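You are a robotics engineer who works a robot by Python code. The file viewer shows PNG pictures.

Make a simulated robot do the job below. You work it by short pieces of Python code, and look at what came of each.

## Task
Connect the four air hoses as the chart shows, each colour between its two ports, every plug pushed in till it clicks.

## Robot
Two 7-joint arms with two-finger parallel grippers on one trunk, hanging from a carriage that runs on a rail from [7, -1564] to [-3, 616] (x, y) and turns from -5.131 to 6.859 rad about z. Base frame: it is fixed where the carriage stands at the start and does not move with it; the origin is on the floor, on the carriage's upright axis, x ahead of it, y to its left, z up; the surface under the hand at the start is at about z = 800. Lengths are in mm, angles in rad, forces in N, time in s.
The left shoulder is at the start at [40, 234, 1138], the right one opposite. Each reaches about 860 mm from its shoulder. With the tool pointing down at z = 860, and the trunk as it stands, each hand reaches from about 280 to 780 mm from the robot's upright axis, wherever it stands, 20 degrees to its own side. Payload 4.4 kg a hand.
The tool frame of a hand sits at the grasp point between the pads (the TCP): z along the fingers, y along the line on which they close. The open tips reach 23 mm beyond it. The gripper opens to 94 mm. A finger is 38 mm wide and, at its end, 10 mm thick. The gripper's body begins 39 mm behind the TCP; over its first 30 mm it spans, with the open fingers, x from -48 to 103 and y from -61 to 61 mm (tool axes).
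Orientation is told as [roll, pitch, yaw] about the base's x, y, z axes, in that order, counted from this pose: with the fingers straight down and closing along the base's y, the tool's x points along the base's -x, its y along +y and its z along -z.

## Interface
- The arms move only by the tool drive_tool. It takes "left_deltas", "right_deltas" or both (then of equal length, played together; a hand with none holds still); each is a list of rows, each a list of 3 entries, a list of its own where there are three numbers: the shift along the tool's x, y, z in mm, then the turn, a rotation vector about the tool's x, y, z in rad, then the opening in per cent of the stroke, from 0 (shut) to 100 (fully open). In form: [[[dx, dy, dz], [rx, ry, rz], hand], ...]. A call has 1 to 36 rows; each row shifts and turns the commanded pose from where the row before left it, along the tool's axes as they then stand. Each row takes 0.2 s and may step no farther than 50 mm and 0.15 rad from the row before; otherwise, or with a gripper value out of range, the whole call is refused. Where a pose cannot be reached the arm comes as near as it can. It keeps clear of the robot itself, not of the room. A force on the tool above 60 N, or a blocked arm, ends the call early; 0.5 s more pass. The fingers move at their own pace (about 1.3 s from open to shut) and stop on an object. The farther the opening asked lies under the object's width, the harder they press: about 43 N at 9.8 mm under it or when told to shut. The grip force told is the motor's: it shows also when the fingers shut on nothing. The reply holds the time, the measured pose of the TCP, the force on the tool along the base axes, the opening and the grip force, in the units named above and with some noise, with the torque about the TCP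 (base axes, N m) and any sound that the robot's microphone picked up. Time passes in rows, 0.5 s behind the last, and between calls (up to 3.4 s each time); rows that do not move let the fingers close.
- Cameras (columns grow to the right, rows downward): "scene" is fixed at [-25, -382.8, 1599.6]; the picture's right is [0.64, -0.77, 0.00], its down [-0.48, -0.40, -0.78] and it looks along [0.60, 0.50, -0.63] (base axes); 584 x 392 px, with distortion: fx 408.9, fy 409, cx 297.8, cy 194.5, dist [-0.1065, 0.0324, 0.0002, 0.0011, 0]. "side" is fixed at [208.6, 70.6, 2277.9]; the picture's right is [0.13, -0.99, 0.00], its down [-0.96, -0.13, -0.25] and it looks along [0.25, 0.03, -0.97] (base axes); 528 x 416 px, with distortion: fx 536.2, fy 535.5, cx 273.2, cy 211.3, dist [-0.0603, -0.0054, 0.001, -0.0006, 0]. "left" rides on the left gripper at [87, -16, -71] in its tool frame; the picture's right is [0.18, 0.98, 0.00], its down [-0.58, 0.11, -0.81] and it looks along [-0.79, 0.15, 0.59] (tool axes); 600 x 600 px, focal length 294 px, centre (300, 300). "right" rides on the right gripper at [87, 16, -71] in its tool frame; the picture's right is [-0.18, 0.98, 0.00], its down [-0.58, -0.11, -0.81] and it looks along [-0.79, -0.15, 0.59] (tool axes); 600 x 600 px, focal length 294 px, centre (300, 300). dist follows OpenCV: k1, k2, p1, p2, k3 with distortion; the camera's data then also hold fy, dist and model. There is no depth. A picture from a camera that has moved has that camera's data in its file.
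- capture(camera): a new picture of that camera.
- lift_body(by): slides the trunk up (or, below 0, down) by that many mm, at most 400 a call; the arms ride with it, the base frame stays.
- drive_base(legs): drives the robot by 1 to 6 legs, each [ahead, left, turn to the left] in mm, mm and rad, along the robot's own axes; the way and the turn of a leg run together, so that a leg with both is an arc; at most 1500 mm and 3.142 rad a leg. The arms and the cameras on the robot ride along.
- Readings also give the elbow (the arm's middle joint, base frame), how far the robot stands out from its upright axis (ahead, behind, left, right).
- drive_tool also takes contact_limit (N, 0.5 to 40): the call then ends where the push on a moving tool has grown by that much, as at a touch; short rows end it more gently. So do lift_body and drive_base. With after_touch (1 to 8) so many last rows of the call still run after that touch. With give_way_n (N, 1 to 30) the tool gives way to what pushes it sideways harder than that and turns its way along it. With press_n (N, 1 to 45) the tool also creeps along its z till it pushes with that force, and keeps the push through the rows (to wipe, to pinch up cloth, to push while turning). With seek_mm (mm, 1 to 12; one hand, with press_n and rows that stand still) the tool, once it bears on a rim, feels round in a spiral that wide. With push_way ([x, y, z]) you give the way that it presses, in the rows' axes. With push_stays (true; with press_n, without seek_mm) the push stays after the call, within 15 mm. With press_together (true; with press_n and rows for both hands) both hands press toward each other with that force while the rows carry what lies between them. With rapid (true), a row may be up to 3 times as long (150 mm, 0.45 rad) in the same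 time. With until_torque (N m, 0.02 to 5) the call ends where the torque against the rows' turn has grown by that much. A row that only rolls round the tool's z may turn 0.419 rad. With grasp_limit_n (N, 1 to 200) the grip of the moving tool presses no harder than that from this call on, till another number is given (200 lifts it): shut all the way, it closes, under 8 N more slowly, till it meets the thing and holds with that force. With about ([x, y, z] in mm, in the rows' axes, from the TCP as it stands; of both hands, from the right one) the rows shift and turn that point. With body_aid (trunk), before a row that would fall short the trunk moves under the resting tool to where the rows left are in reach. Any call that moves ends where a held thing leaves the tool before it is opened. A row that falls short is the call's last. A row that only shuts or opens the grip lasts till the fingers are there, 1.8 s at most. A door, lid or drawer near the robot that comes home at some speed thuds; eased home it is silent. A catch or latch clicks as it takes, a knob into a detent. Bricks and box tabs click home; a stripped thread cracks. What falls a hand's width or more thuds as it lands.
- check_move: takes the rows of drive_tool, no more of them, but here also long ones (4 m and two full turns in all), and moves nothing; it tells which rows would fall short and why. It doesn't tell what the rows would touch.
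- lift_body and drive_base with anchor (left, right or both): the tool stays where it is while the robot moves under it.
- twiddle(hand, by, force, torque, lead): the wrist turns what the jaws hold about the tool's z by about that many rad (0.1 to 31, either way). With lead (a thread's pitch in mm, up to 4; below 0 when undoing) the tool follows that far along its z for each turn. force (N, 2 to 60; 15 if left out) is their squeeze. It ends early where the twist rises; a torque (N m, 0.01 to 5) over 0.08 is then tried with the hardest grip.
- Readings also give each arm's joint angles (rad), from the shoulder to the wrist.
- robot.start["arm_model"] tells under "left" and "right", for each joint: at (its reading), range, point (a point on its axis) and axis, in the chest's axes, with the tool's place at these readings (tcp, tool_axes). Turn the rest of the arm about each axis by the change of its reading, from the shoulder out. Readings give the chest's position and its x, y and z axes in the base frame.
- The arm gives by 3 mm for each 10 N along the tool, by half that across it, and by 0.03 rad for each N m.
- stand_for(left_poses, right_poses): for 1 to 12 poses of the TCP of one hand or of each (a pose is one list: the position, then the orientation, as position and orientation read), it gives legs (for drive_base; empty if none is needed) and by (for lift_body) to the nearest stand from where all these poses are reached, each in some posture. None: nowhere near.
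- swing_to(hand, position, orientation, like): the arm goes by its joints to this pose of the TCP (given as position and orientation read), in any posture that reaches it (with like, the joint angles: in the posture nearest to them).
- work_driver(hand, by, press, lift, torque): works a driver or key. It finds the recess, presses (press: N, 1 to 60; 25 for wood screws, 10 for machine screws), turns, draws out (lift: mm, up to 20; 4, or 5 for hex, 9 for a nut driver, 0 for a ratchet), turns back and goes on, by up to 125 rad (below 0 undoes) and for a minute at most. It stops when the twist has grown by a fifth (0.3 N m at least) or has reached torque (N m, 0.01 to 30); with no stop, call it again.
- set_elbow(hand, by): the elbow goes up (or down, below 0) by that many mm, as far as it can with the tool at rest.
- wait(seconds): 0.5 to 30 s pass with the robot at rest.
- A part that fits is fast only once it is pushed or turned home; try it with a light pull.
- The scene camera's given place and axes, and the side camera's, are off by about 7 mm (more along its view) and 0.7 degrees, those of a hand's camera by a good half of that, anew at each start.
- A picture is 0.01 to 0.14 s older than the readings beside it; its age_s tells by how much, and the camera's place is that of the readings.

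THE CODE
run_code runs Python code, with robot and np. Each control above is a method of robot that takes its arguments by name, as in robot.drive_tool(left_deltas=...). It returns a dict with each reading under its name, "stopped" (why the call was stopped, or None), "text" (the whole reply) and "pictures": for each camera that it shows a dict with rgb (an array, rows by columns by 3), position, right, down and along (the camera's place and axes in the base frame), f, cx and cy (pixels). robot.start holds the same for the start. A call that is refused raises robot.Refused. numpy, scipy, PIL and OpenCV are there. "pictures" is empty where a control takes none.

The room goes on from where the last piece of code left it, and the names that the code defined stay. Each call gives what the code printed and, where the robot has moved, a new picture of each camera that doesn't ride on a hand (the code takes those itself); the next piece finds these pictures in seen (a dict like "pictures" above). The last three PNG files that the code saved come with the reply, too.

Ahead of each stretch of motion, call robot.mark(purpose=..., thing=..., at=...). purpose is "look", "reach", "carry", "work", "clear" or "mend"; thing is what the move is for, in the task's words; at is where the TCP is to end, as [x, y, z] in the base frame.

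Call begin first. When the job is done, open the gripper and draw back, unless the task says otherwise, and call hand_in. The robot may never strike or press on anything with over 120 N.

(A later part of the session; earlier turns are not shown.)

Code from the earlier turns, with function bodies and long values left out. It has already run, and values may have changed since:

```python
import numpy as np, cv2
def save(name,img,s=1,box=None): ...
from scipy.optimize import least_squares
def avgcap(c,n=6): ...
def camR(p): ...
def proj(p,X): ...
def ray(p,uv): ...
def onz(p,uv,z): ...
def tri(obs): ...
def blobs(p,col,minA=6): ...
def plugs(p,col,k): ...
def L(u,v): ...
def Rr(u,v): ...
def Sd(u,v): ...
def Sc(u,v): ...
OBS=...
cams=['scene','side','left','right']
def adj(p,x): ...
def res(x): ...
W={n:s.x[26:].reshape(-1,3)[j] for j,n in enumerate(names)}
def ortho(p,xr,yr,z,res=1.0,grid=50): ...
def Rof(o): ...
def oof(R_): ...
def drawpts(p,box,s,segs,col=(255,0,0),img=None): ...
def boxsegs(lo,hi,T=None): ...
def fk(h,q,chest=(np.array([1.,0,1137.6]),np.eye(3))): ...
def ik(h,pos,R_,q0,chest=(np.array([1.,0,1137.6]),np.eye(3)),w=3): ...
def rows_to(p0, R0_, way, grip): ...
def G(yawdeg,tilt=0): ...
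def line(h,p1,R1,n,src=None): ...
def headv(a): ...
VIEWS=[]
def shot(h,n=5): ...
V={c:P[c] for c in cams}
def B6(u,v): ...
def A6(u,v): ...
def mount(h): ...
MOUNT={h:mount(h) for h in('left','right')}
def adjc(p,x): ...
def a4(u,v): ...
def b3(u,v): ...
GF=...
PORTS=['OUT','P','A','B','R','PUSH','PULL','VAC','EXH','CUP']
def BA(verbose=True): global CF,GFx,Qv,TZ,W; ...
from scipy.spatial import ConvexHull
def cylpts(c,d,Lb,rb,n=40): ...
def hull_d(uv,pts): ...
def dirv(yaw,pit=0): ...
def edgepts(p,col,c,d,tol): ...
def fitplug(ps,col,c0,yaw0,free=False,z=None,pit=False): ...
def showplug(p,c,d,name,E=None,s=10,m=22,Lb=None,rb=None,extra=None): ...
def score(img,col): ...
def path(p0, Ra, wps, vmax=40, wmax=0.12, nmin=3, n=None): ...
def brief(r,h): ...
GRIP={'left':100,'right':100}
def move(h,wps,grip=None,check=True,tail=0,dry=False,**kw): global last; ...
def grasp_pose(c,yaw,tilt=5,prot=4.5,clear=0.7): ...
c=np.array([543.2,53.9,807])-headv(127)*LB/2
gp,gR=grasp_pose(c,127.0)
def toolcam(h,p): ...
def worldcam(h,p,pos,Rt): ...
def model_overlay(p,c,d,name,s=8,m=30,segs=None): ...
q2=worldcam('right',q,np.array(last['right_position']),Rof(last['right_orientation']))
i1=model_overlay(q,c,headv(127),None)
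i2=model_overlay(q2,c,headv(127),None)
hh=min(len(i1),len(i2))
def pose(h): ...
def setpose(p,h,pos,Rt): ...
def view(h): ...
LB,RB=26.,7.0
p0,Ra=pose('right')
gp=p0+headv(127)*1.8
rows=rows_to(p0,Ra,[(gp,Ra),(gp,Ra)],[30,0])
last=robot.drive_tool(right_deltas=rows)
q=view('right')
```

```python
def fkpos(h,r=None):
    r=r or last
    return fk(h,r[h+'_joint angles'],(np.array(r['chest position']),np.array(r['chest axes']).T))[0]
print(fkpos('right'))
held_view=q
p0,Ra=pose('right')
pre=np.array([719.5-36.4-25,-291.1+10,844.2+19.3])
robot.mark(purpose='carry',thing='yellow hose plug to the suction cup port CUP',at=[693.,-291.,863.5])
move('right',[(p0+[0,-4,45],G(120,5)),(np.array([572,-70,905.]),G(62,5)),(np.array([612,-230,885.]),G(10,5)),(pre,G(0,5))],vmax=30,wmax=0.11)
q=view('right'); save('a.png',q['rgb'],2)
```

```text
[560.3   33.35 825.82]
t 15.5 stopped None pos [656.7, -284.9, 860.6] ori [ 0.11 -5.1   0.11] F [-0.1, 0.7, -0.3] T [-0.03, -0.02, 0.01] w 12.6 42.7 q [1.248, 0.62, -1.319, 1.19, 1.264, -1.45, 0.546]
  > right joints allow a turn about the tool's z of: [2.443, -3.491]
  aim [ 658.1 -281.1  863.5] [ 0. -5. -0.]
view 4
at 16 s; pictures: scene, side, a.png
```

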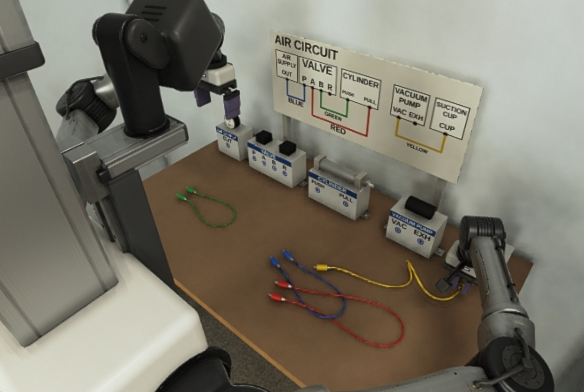

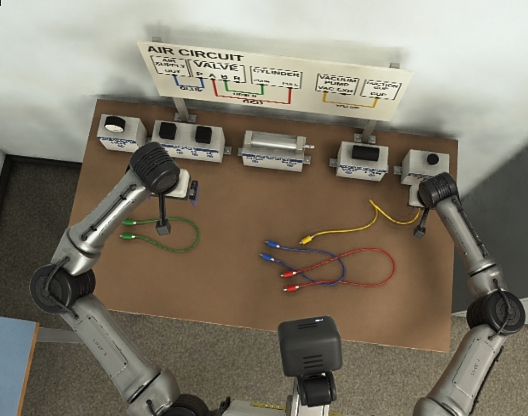

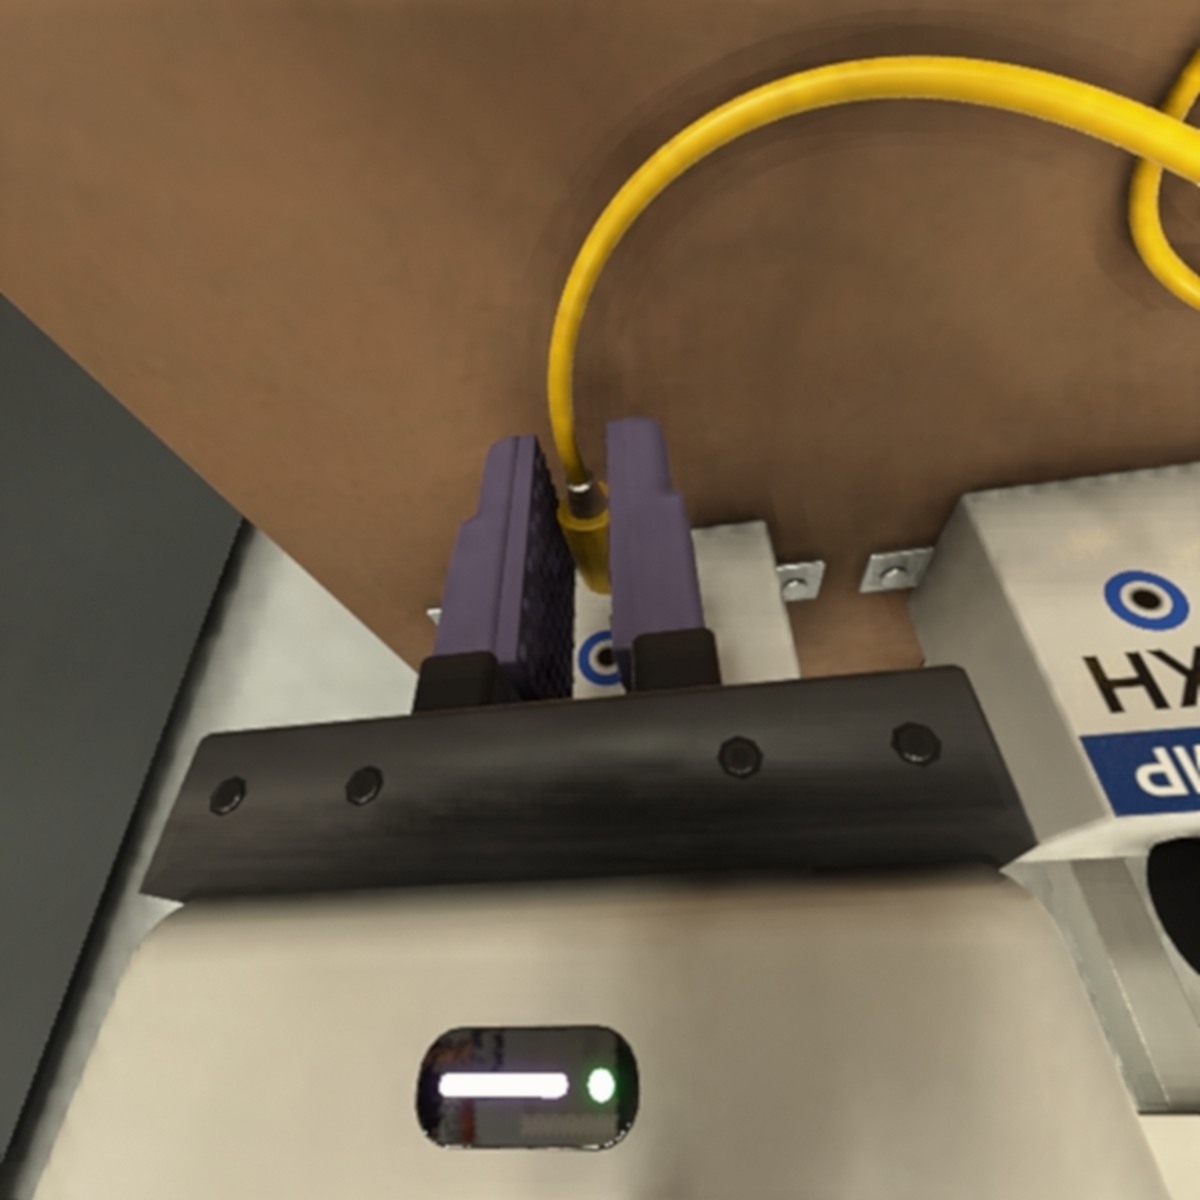

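```python
def marks(p,b,s,names):
    im=drawpts(p,np.array(b),s,[])
    for n in names:
        uv=(proj(p,W[n])[0]-b[:2])*s
        if 0<uv[0]<im.shape[1] and 0<uv[1]<im.shape[0]:
            cv2.drawMarker(im,(int(uv[0]),int(uv[1])),(255,0,0),cv2.MARKER_CROSS,14,1)
    return im
save('a.png',marks(q,(250,220,600,370),5,list(W)))
tq=toolcam('right',q)
# level frame of the hand: plug centre guess in tool frame
def tool_plug(fwd,down,tilt=5,side=0):
    Rg=G(0,tilt); return Rg.T@np.array([fwd,side,-down]),Rg.T@np.array([1.,0,0])
ct,dt=tool_plug(26.4-13,19)
i1=model_overlay(tq,ct,dt,None,s=10,m=40); i2=model_overlay(toolcam('right',held_view),ct,dt,None,s=10,m=40)
save('b.png',np.concatenate([i1,i2],1))
print(fkpos('right'), robot.capture(camera='right')['pictures']['right']['position']-pose('right')[1]@MOUNT['right']['position'])
```

```text
[ 657.39 -284.83  859.39] [ 655.38 -283.67  859.85]
at 16 s; pictures: a.png
```

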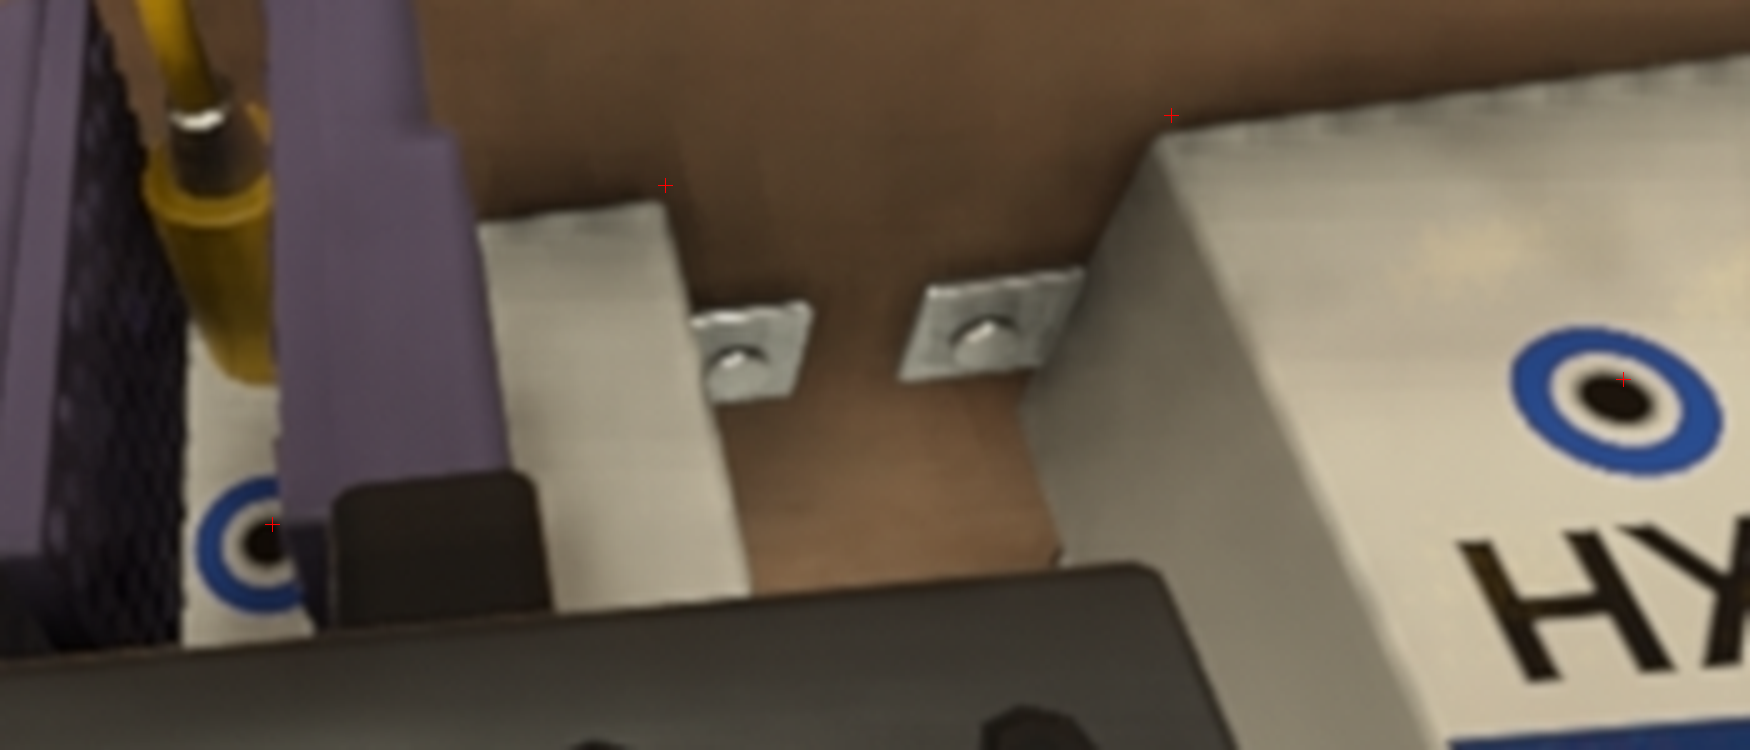

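```python
def a5(u,v): return (250+u/5,220+v/5)
for n,uv in dict(CUP=a5(270,544),EXH=a5(1616,399),cupBL=a5(664,202),vacBR=a5(1156,136)).items(): OBS[n]['v4']=uv
import inspect
def BA(verbose=True):
    global W,CF,Qv,GFx,TZ,FX,PZ
    names=list(OBS); used=[v for v in V if any(v in OBS[n] for n in names)]; vs=[v for v in used if V[v]['hand'] in('left','right')]
    X0=np.array([W[n] if n in W else tri([(V[v],np.array(uv)) for v,uv in OBS[n].items()])[0] for n in names])
    nG=len(GF); o1=28; o2=o1+3*nG; o3=o2+6*len(vs)
    def unpack(x,which):
        CF={c:x[6*i:6*i+6] for i,c in enumerate(cams)}
        Qv={v:adjc(V[v],CF[V[v]['hand']]+(x[o2+6*vs.index(v):o2+6*vs.index(v)+6] if v in vs else 0)) for v in which}
        return CF,Qv,x[o3:].reshape(-1,3)
    idx={v:[j for j,n in enumerate(names) if v in OBS[n]] for v in used}
    uvs={v:np.array([OBS[names[j]][v] for j in idx[v]]) for v in used}
    def res(x):
        CF,Qv,X=unpack(x,used); r=[]
        for i,c in enumerate(cams):
            s=(5,0.008) if i<2 else (2.5,0.005)
            r+=[CF[c][:3]/s[0],CF[c][3:]/s[1]]
        r.append((x[o2:o3].reshape(-1,6)/[.8,.8,.8,.002,.002,.002]).ravel())
        for v in used: r.append(((proj(Qv[v],X[idx[v]])-uvs[v])/0.4).ravel())
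        t=[]
        for j,n in enumerate(names):
            if n[-2:] in('BL','BR'): t+=[(X[j,2]-x[24])/0.4,(X[j,0]-x[27])/0.4]
            if len(n)==2 and n[1] in '12': t.append((X[j,2]-x[24]-x[25])/0.5)
            if n in PORTS: t+=[(X[j,2]-x[26])/0.3,(X[j,0]-x[27])/0.4]
        t.append((x[25]-7)/0.3); r.append(np.array(t))
        for k,(n,(g,sg,ob)) in enumerate(GF.items()):
            Xg=x[o1+3*k:o1+3*k+3]; r.append((Xg-g)/sg)
            for h,uv in ob.items():
                r.append(((proj(adjc(MOUNT[h],CF[h]),[Xg*[1,-1,1],Xg])-np.array(uv))/(0.6 if n[0]=='s' else 1.2)).ravel())
        return np.concatenate(r)
    x0=np.r_[np.concatenate([CF[c] for c in cams]),801,7,844,720,GFx.ravel(),np.zeros(6*len(vs)),X0.ravel()]
    s=least_squares(res,x0,loss='soft_l1',x_scale='jac',max_nfev=25)
    CF,Qv,X=unpack(s.x,list(V)); W={n:X[j] for j,n in enumerate(names)}; GFx=s.x[o1:o2].reshape(-1,3); TZ=s.x[24]; PZ=s.x[26]; FX=s.x[27]
    print('cost',s.cost,'table,plugr,portz,facex',s.x[24:28]); print(s.x[12:24].reshape(2,6)*[1,1,1,1000,1000,1000])
    print(vs); print(s.x[o2:o3].reshape(-1,6)*[1,1,1,1000,1000,1000])
    for n in names:
        bad={v:np.round(proj(Qv[v],W[n])[0]-uv,1).tolist() for v,uv in OBS[n].items() if np.abs(proj(Qv[v],W[n])[0]-uv).max()>0.6}
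        if (verbose and n in PORTS) or bad: print(n,W[n],bad)
BA()
def tcp_of(qv):
    m=adjc(MOUNT[qv['hand']],CF[qv['hand']]); Rt=camR(qv)@camR(m).T; return qv['position']-Rt@m['position'],Rt
tp,tR=tcp_of(Qv['v4']); print('tcp by picture',tp,np.degrees(oof(tR)),'port-tcp',W['CUP']-tp)
tq=toolcam('right',q)
i1=model_overlay(tq,ct,dt,None,s=10,m=30); i2=model_overlay(toolcam('right',held_view),ct,dt,None,s=10,m=30)
save('held.png',np.concatenate([i1,i2],1))
```

```text
cost 38.953523001417906 table,plugr,portz,facex [800.91   6.91 844.44 720.38]
[[-0.73  1.33  2.73 -0.81  4.12 -0.81]
 [ 1.06 -0.56 -2.32  4.93  6.66  6.75]]
['left', 'right', 'v0', 'v4']
[[-0.26 -0.48  0.45 -0.02 -0.41  1.8 ]
 [ 0.06  0.53 -0.9  -1.1   0.9   0.55]
 [-0.51  0.25 -0.47  1.14 -1.14  1.69]
 [ 0.03 -1.21 -0.12  1.02  0.21  0.32]]
OUT [720.36 576.88 844.41] {}
P [720.43 448.88 844.35] {}
A [720.33 404.64 844.44] {}
B [720.27 360.28 844.39] {}
R [720.25 316.91 844.52] {}
PUSH [720.39 187.96 844.43] {}
PULL [720.37  87.25 844.44] {}
VAC [720.48 -78.85 844.45] {}
EXH [ 720.3  -144.9   844.39] {}
CUP [ 720.41 -291.66  844.54] {}
g1 [507.1  523.33 807.88] {'side': [-0.8, 0.0]}
tcp by picture [ 655.93 -284.68  859.53] [ 0.15 -5.05  0.11] port-tcp [ 64.48  -6.98 -14.99]
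at 16 s; pictures: held.png
```

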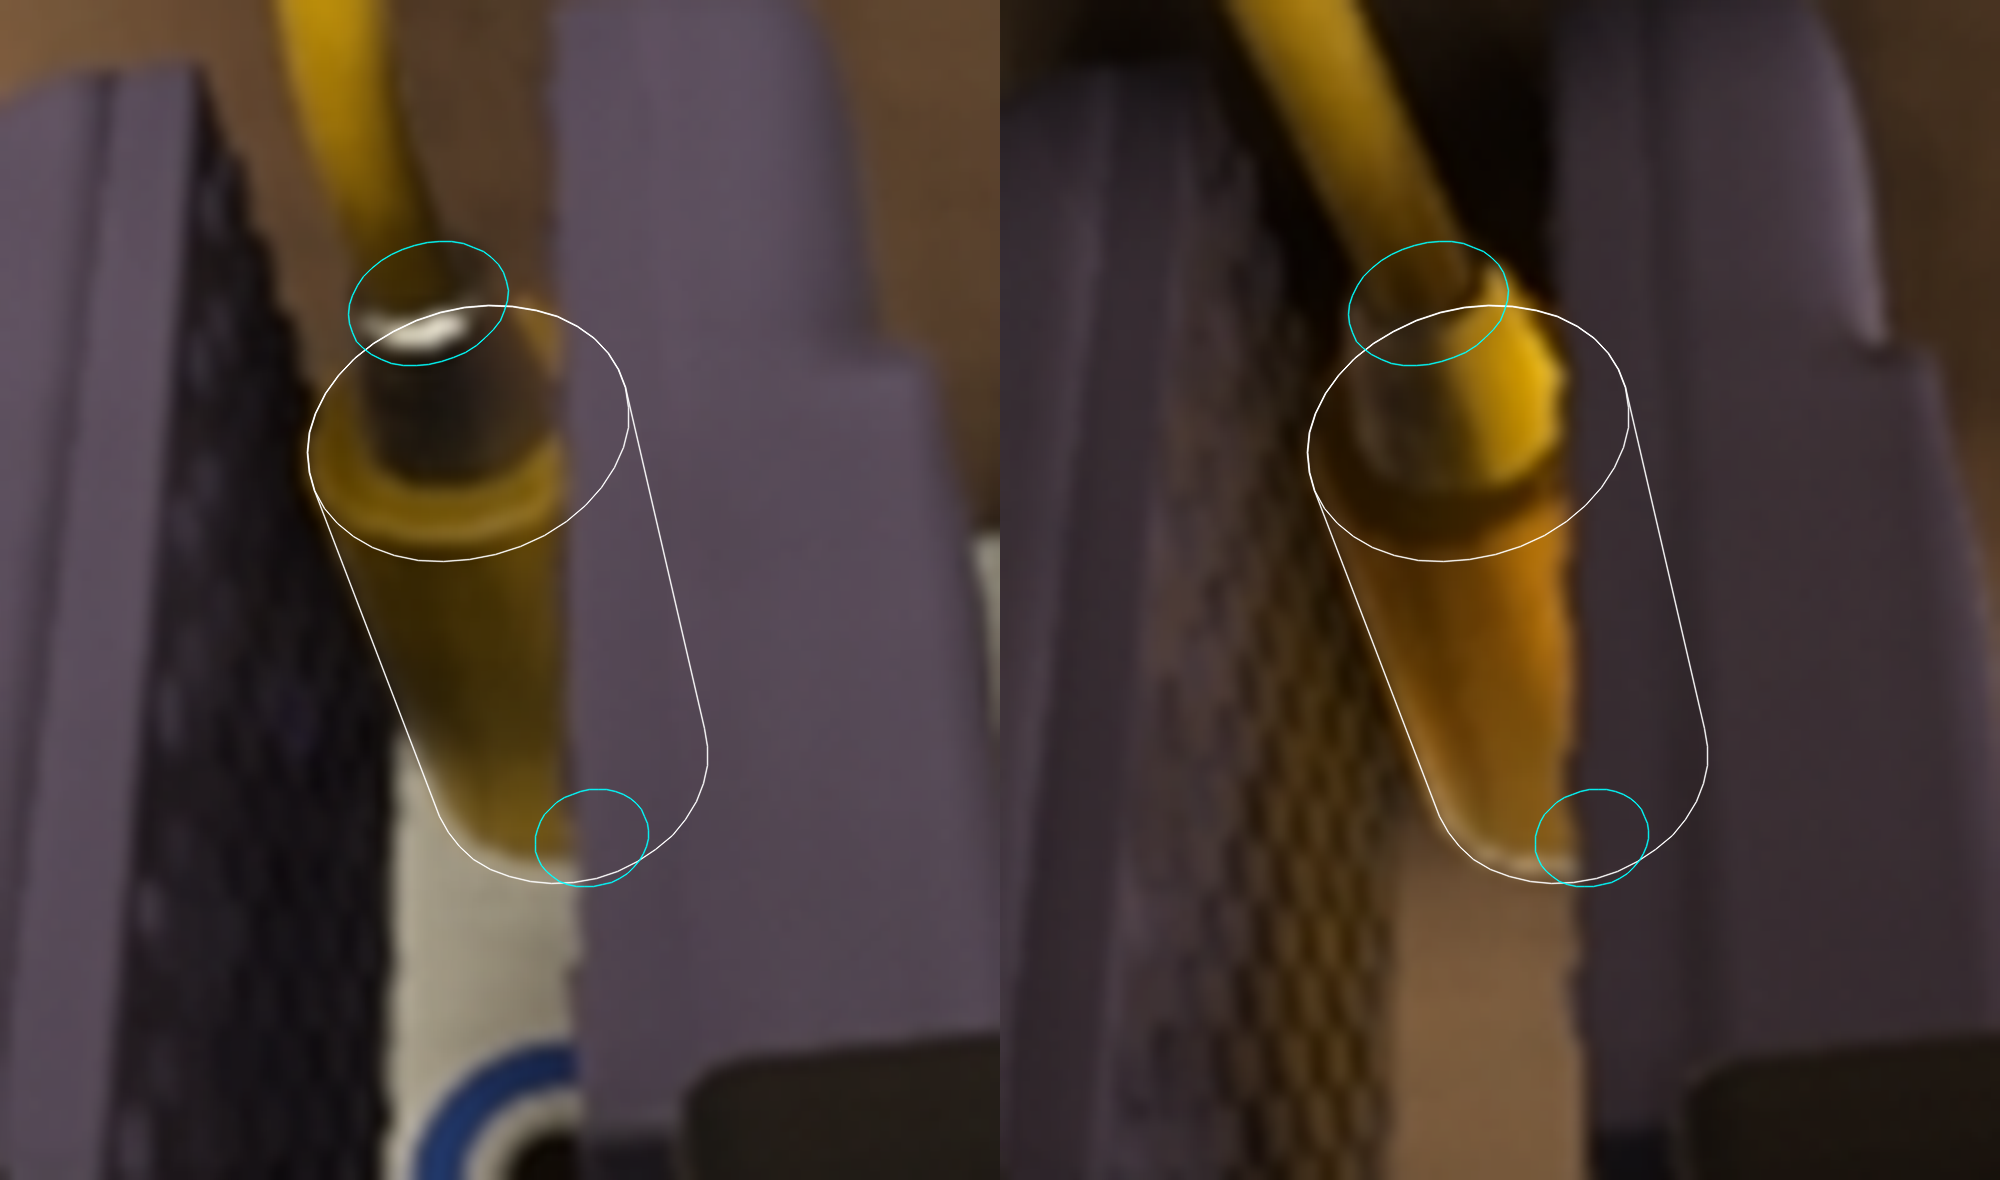

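```python
p0,Ra=pose('right')
d=np.array([26.0,-7.0,3.7])
robot.mark(purpose='carry',thing='yellow hose plug to the suction cup port CUP',at=(p0+d).tolist())
move('right',[(p0+d*[0.55,0.9,0.9],G(0,5)),(p0+d,G(0,5))],n=5)
q=view('right')
tq=toolcam('right',q); ct,dt=tool_plug(24.9-13,18.7)
print(fkpos('right'))
save('a.png',marks(q,(250,200,600,370),5,list(W)))
```

```text
t 17.0 stopped None pos [683.4, -289.6, 863.4] ori [ 0.23 -5.1  -0.34] F [0.0, -0.9, 0.1] T [-0.01, -0.01, 0.03] w 12.6 42.6 q [1.274, 0.548, -1.309, 1.025, 1.267, -1.445, 0.457]
  > right joints allow a turn about the tool's z of: [2.618, -3.491]
  aim [ 682.7 -291.9  864.3] [ 0. -5.  0.]
view 5
[ 684.1  -288.84  863.29]
at 17 s; pictures: scene, side, a.png
```

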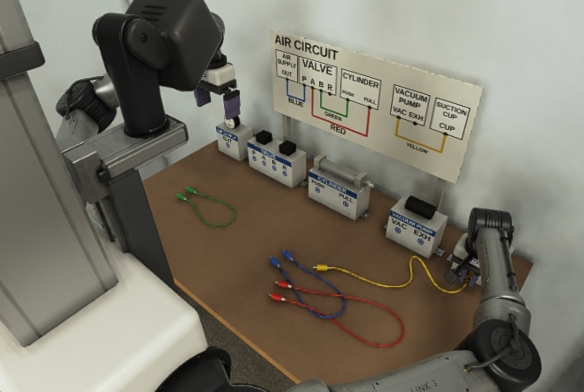

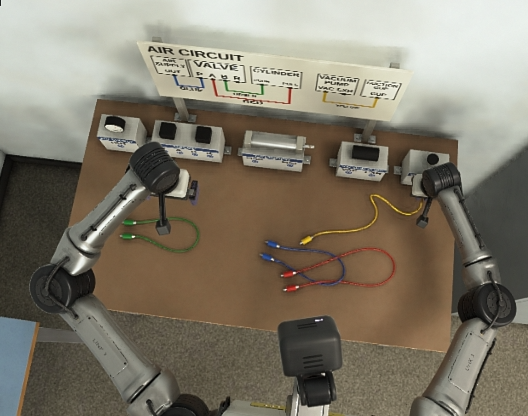

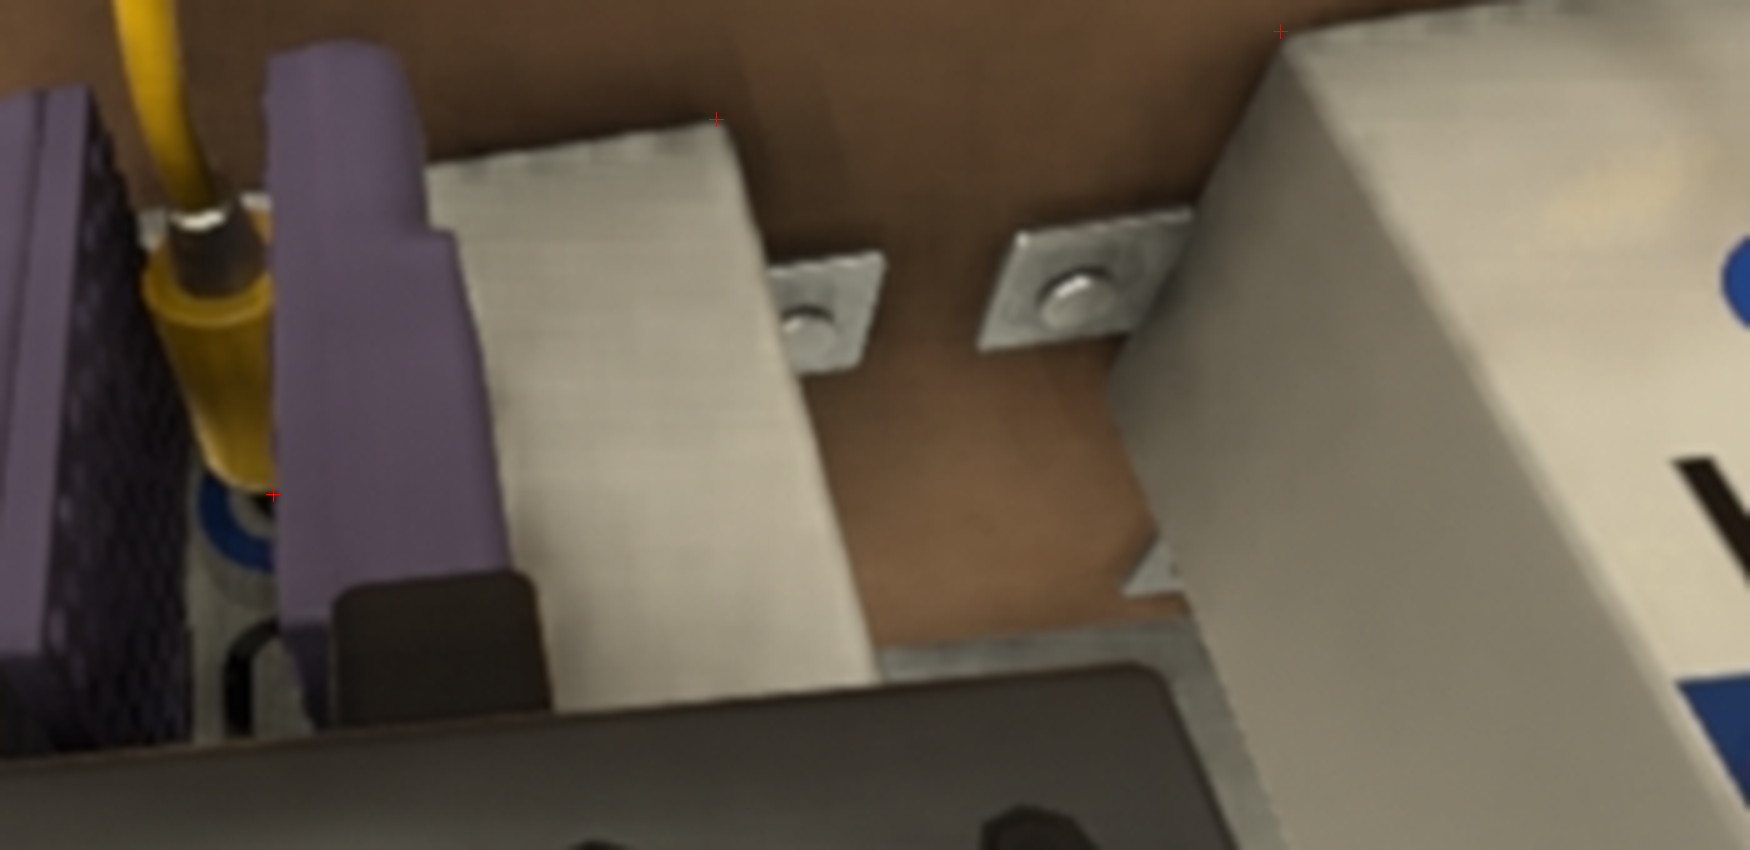

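```python
robot.mark(purpose='work',thing='yellow plug, pushed into CUP till it clicks',at=[696.,-291.6,863.])
def press(h,dt,n=25,seek=3,rows=6):
    global last
    last=robot.drive_tool(**{h+'_deltas':[[[0,0,0],[0,0,0],0]]*rows},press_n=n,seek_mm=seek,push_way=[float(v) for v in dt]); brief(last,h); return last
press('right',dt)
q=view('right'); print(fkpos('right'))
save('a.png',marks(q,(250,180,600,370),5,list(W)))
```

```text
t 21.5 stopped stopped in row 6 (right hand): it sank and bears again, or is held from two sides; the commanded pose is now the measured one pos [696.1, -290.4, 865.3] ori [-0.23 -2.86 -0.11] F [-9.3, 0.6, 0.2] T [-0.02, -0.18, 0.07] w 12.6 42.9 q [1.3, 0.475, -1.306, 0.871, 1.274, -1.473, 0.375]
  > right joints allow a turn about the tool's z of: [2.618, -3.316]
  > the right tool went since the first touch: [7.3, 0.1, 1.1]
  > heard: snap
  > stopped in row 6 (right hand): it sank and bears again, or is held from two sides; the commanded pose is now the measured one
view 6
[ 696.64 -290.74  865.48]
at 22 s; pictures: scene, side, a.png
```

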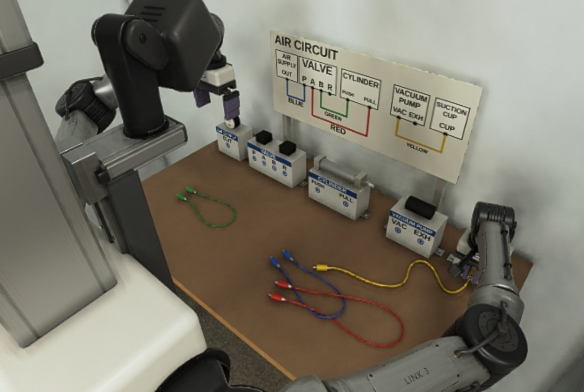

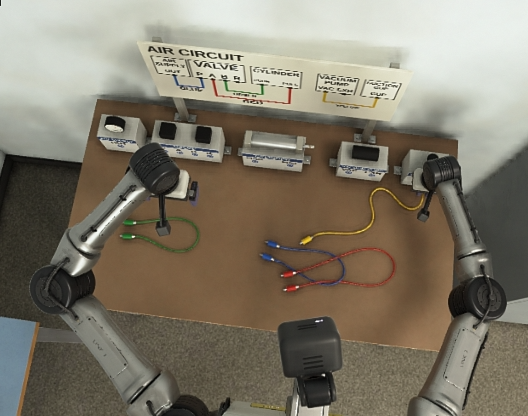

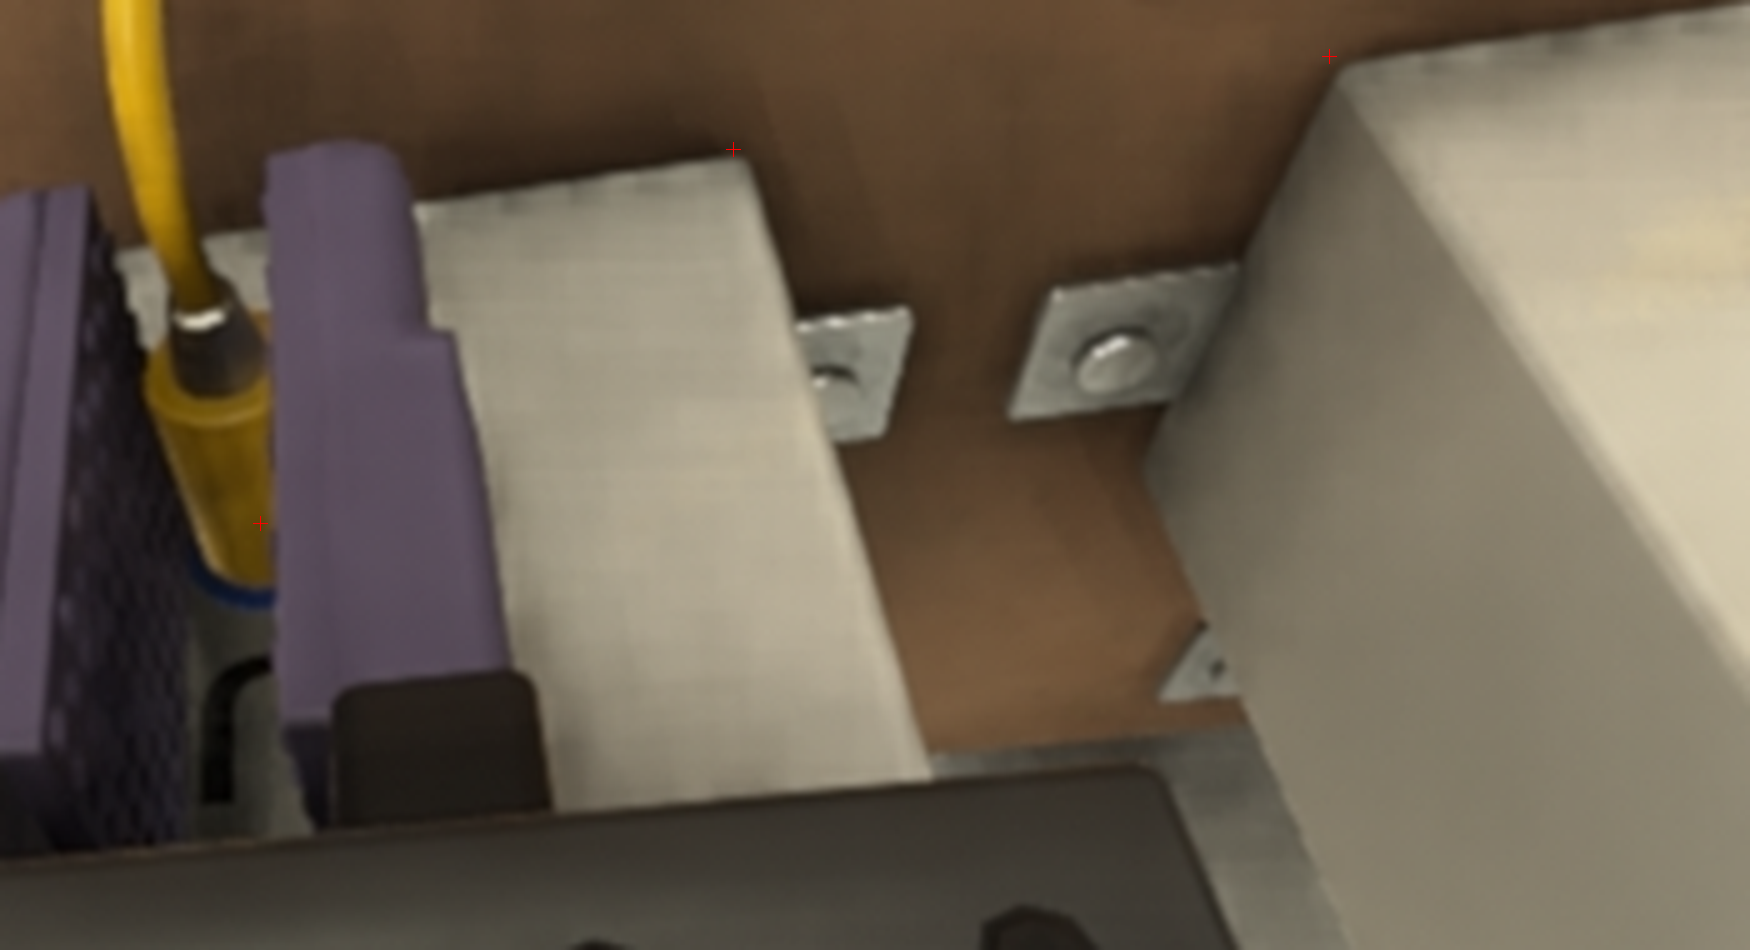

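```python
def tug(h,mm=3.5,lim=14):
    global last
    p0,Ra=pose(h); n=4
    rows=rows_to(p0,Ra,[(p0+np.array([-mm*(k+1)/n,0,0]),Ra) for k in range(n)],0)
    last=robot.drive_tool(**{h+'_deltas':rows},contact_limit=lim); brief(last,h); print('  went',pose(h)[0]-p0)
robot.mark(purpose='work',thing='yellow plug in CUP, light pull to check it',at=[694.,-290.5,865.])
tug('right')
q=view('right'); print(fkpos('right'))
save('a.png',marks(q,(250,180,450,370),5,[]))
sd=avgcap('side',4); sd=adjc(sd,CF['side']); scn=adjc(avgcap('scene',4),CF['scene'])
save('b.png',ortho(sd,(330,760),(-380,200),807,0.4))
```

```text
t 22.5 stopped None pos [696.1, -290.3, 865.3] ori [-0.4  -2.86 -0.29] F [-2.9, 0.7, -3.3] T [-0.03, -0.08, 0.02] w 12.6 42.4 q [1.297, 0.48, -1.306, 0.881, 1.274, -1.475, 0.382]
  > right joints allow a turn about the tool's z of: [2.618, -3.316]
  went [0.  0.1 0. ]
view 7
[ 695.92 -290.9   864.78]
at 23 s; pictures: scene, side, a.png, b.png
```

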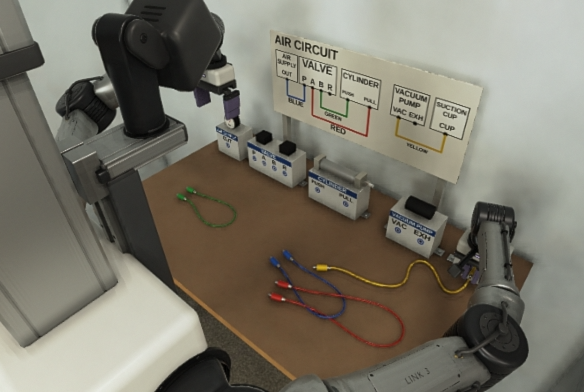

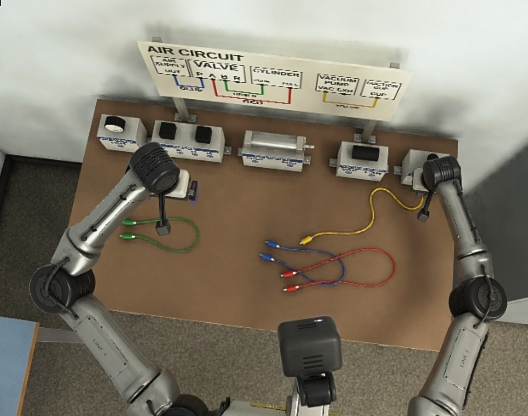

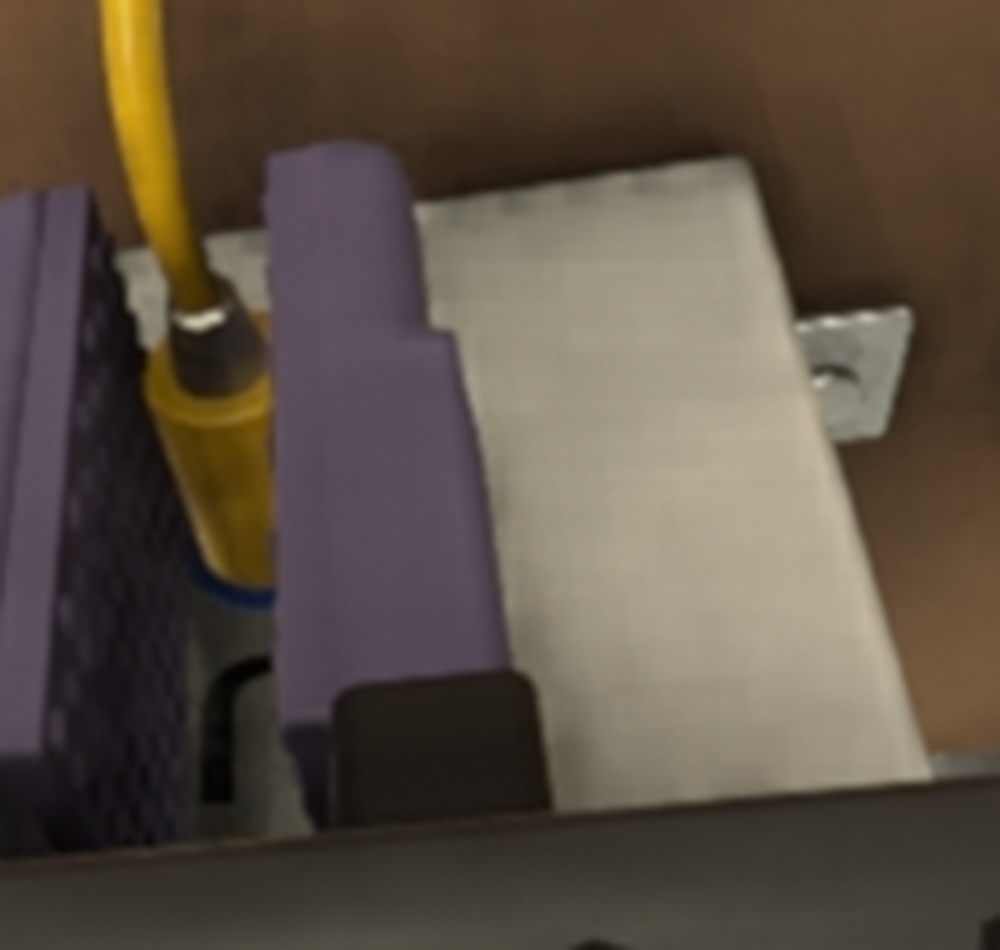

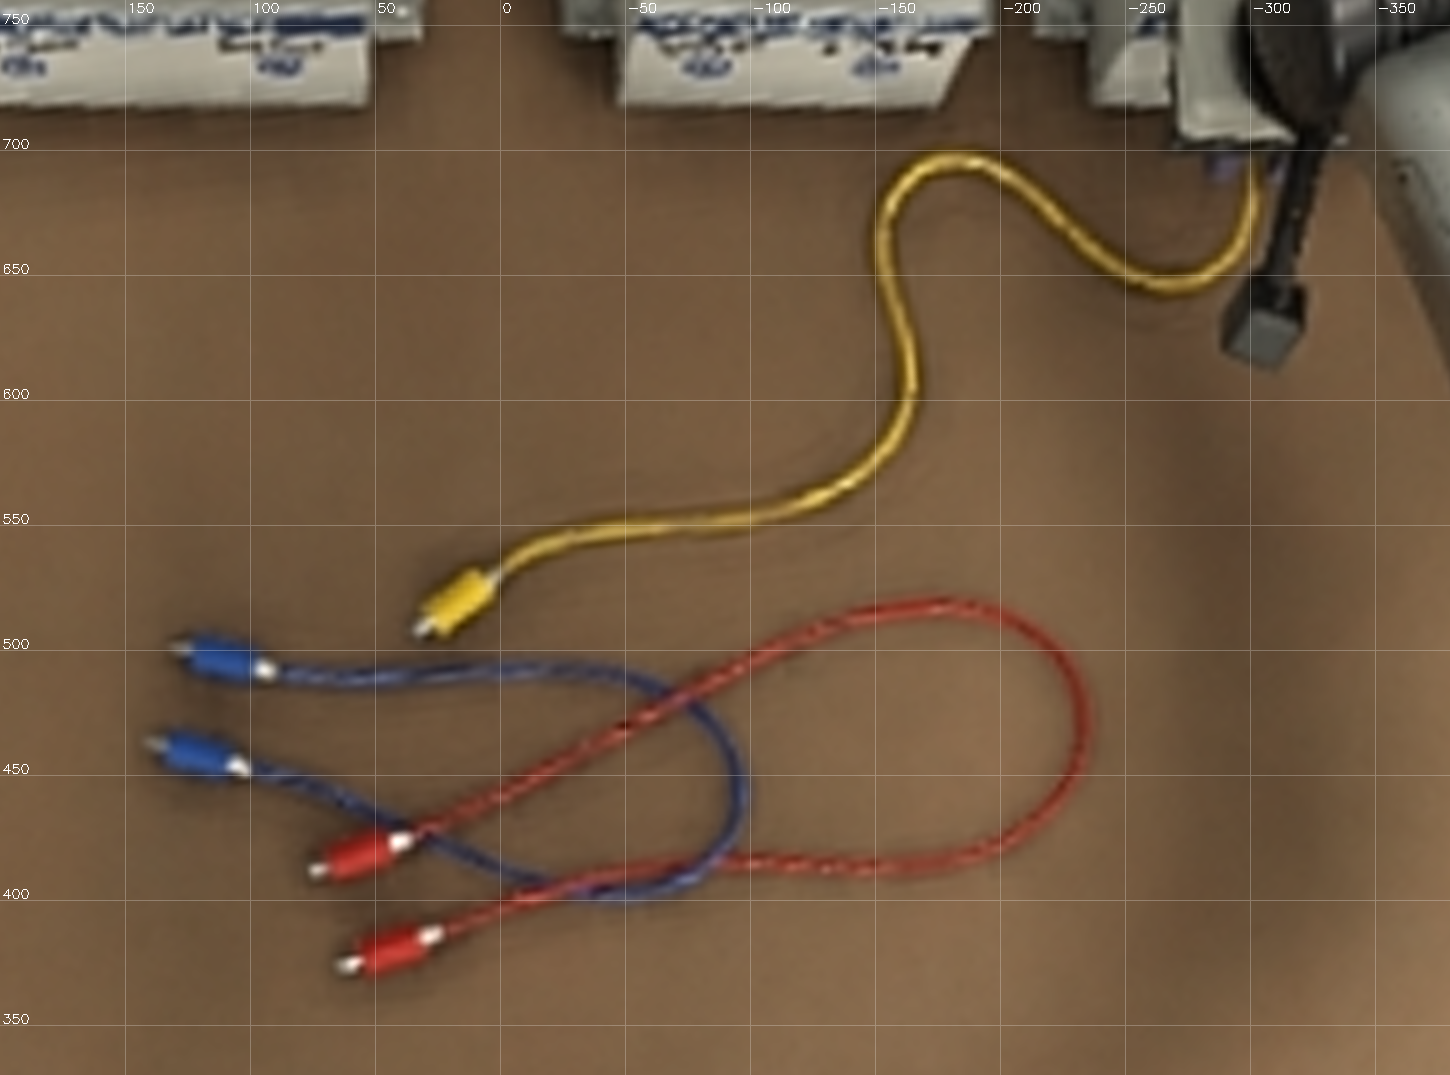

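```python
tug('right',4.0,9)
q=view('right'); print(fkpos('right'))
save('a.png',marks(q,(250,180,450,370),5,[]))
```

```text
t 23.8 stopped stopped in row 4 (right hand): the force on the tool changed by as much as was asked; the commanded pose now lies on the row's line, as far along as the tool got pos [696.0, -290.3, 865.4] ori [-0.34 -2.92 -0.34] F [3.9, 0.2, -4.4] T [0.02, 0.08, 0.01] w 12.6 43.0 q [1.295, 0.483, -1.304, 0.888, 1.272, -1.477, 0.386]
  > right joints allow a turn about the tool's z of: [2.618, -3.316]
  > stopped in row 4 (right hand): the force on the tool changed by as much as was asked; the commanded pose now lies on the row's line, as far along as the tool got
  went [-0.1  0.   0.1]
view 8
[ 695.79 -289.72  865.16]
at 24 s; pictures: scene, side, a.png
```

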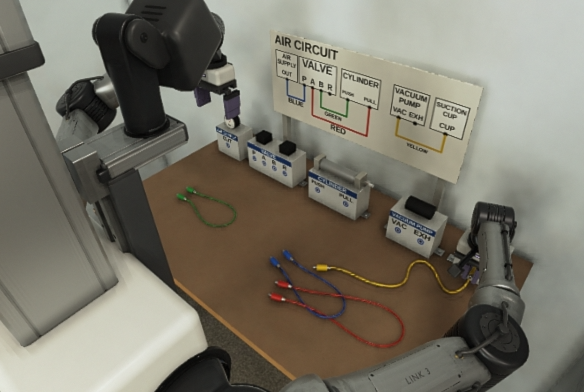

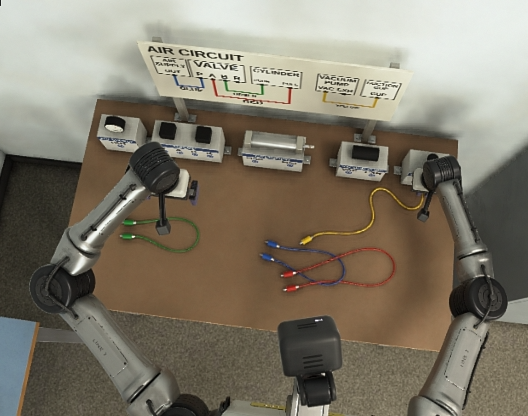

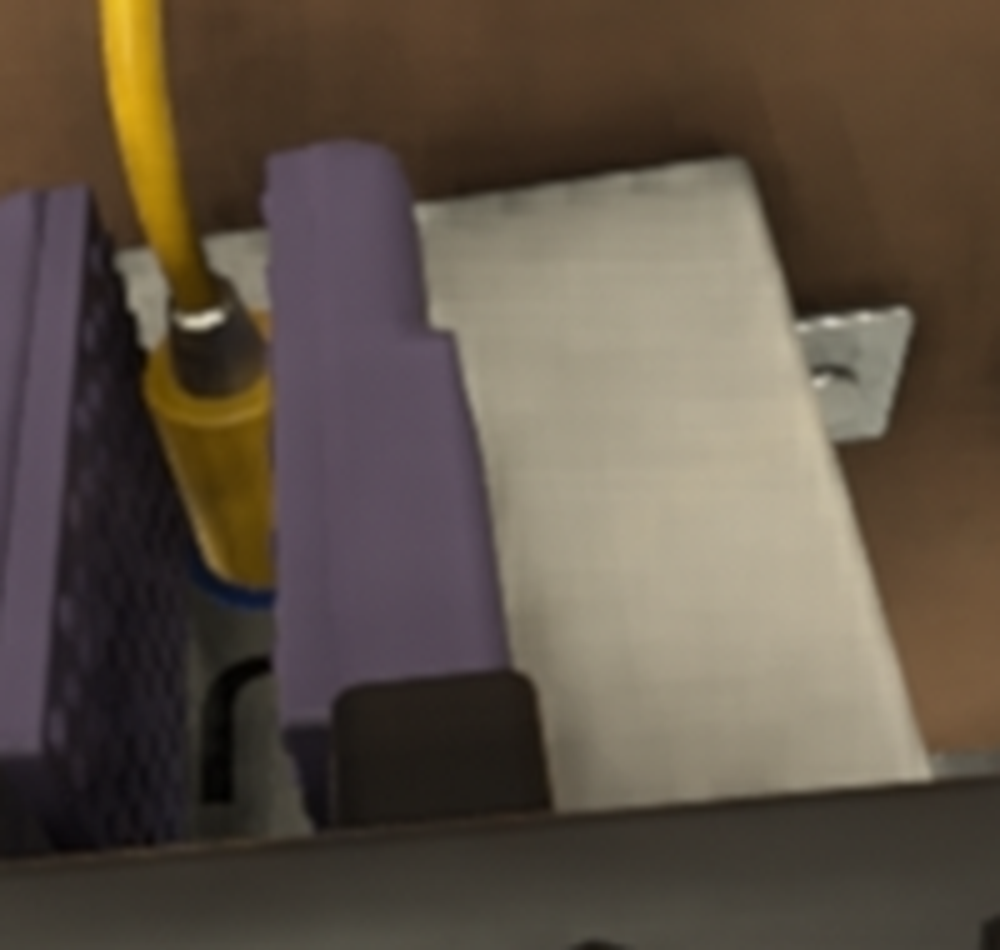

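```python
def release(h,g=28):
    global last
    last=robot.drive_tool(**{h+'_deltas':[[[0,0,0],[0,0,0],g]]}); GRIP[h]=g; brief(last,h)
def grasp_pose(c,yaw,tilt=5,prot=4.5,clear=0.7):
    t=np.radians(tilt); front=c+headv(yaw)*LB/2
    p=front-headv(yaw)*(prot+19*np.cos(t)+23*np.sin(t)); p[2]=TZ+clear+19*np.sin(t)+23*np.cos(t)
    return p,G(yaw,tilt)
p0,Ra=pose('right')
robot.mark(purpose='clear',thing='yellow plug in CUP',at=(p0+[-18,0,40]).tolist())
release('right',28)
gp,gR=grasp_pose(W['y2'],127); print(gp)
robot.mark(purpose='reach',thing='yellow hose, second plug',at=gp.tolist())
p0,Ra=pose('right')
move('right',[(p0+[-16,0,38],G(0,4)),(np.array([610,-190,925.]),G(45,5)),(gp+[8,-20,70],G(120,5)),(gp+[0,0,28],gR)],vmax=38,wmax=0.125)
q=view('right')
c2,yaw2,x,E=fitplug([q],'yellow',W['y2'],127,free=True,z=TZ+7)
model_overlay(q,W['y2'],headv(127),'ov.png',s=8); save('a.png',q['rgb'],2)
```

```text
t 25.0 stopped None pos [696.1, -290.1, 865.5] ori [-0.34 -2.92 -0.34] F [0.7, -0.6, -0.3] T [-0.02, 0.0, -0.02] w 26.6 0.0 q [1.295, 0.482, -1.304, 0.887, 1.272, -1.477, 0.386]
  > right joints allow a turn about the tool's z of: [2.618, -3.316]
[527.36   9.38 826.18]
t 30.9 stopped None pos [528.0, 9.2, 855.0] ori [  0.06  -4.64 127.08] F [-0.6, -0.5, 0.2] T [-0.01, 0.0, -0.03] w 26.6 0.1 q [1.269, 0.248, -1.482, 1.477, 1.347, -1.51, -1.002]
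  > right joints allow a turn about the tool's z of: [4.189, -1.92]
  aim [527.36   9.38 854.18] [  0.  -5. 127.]
view 9
yellow c [519.79  16.99 807.91] yaw 125.9 L,r [23.4   6.85] pit 0.0 rms 0.23314527870374127
at 31 s; pictures: scene, side, ov.png, a.png
```

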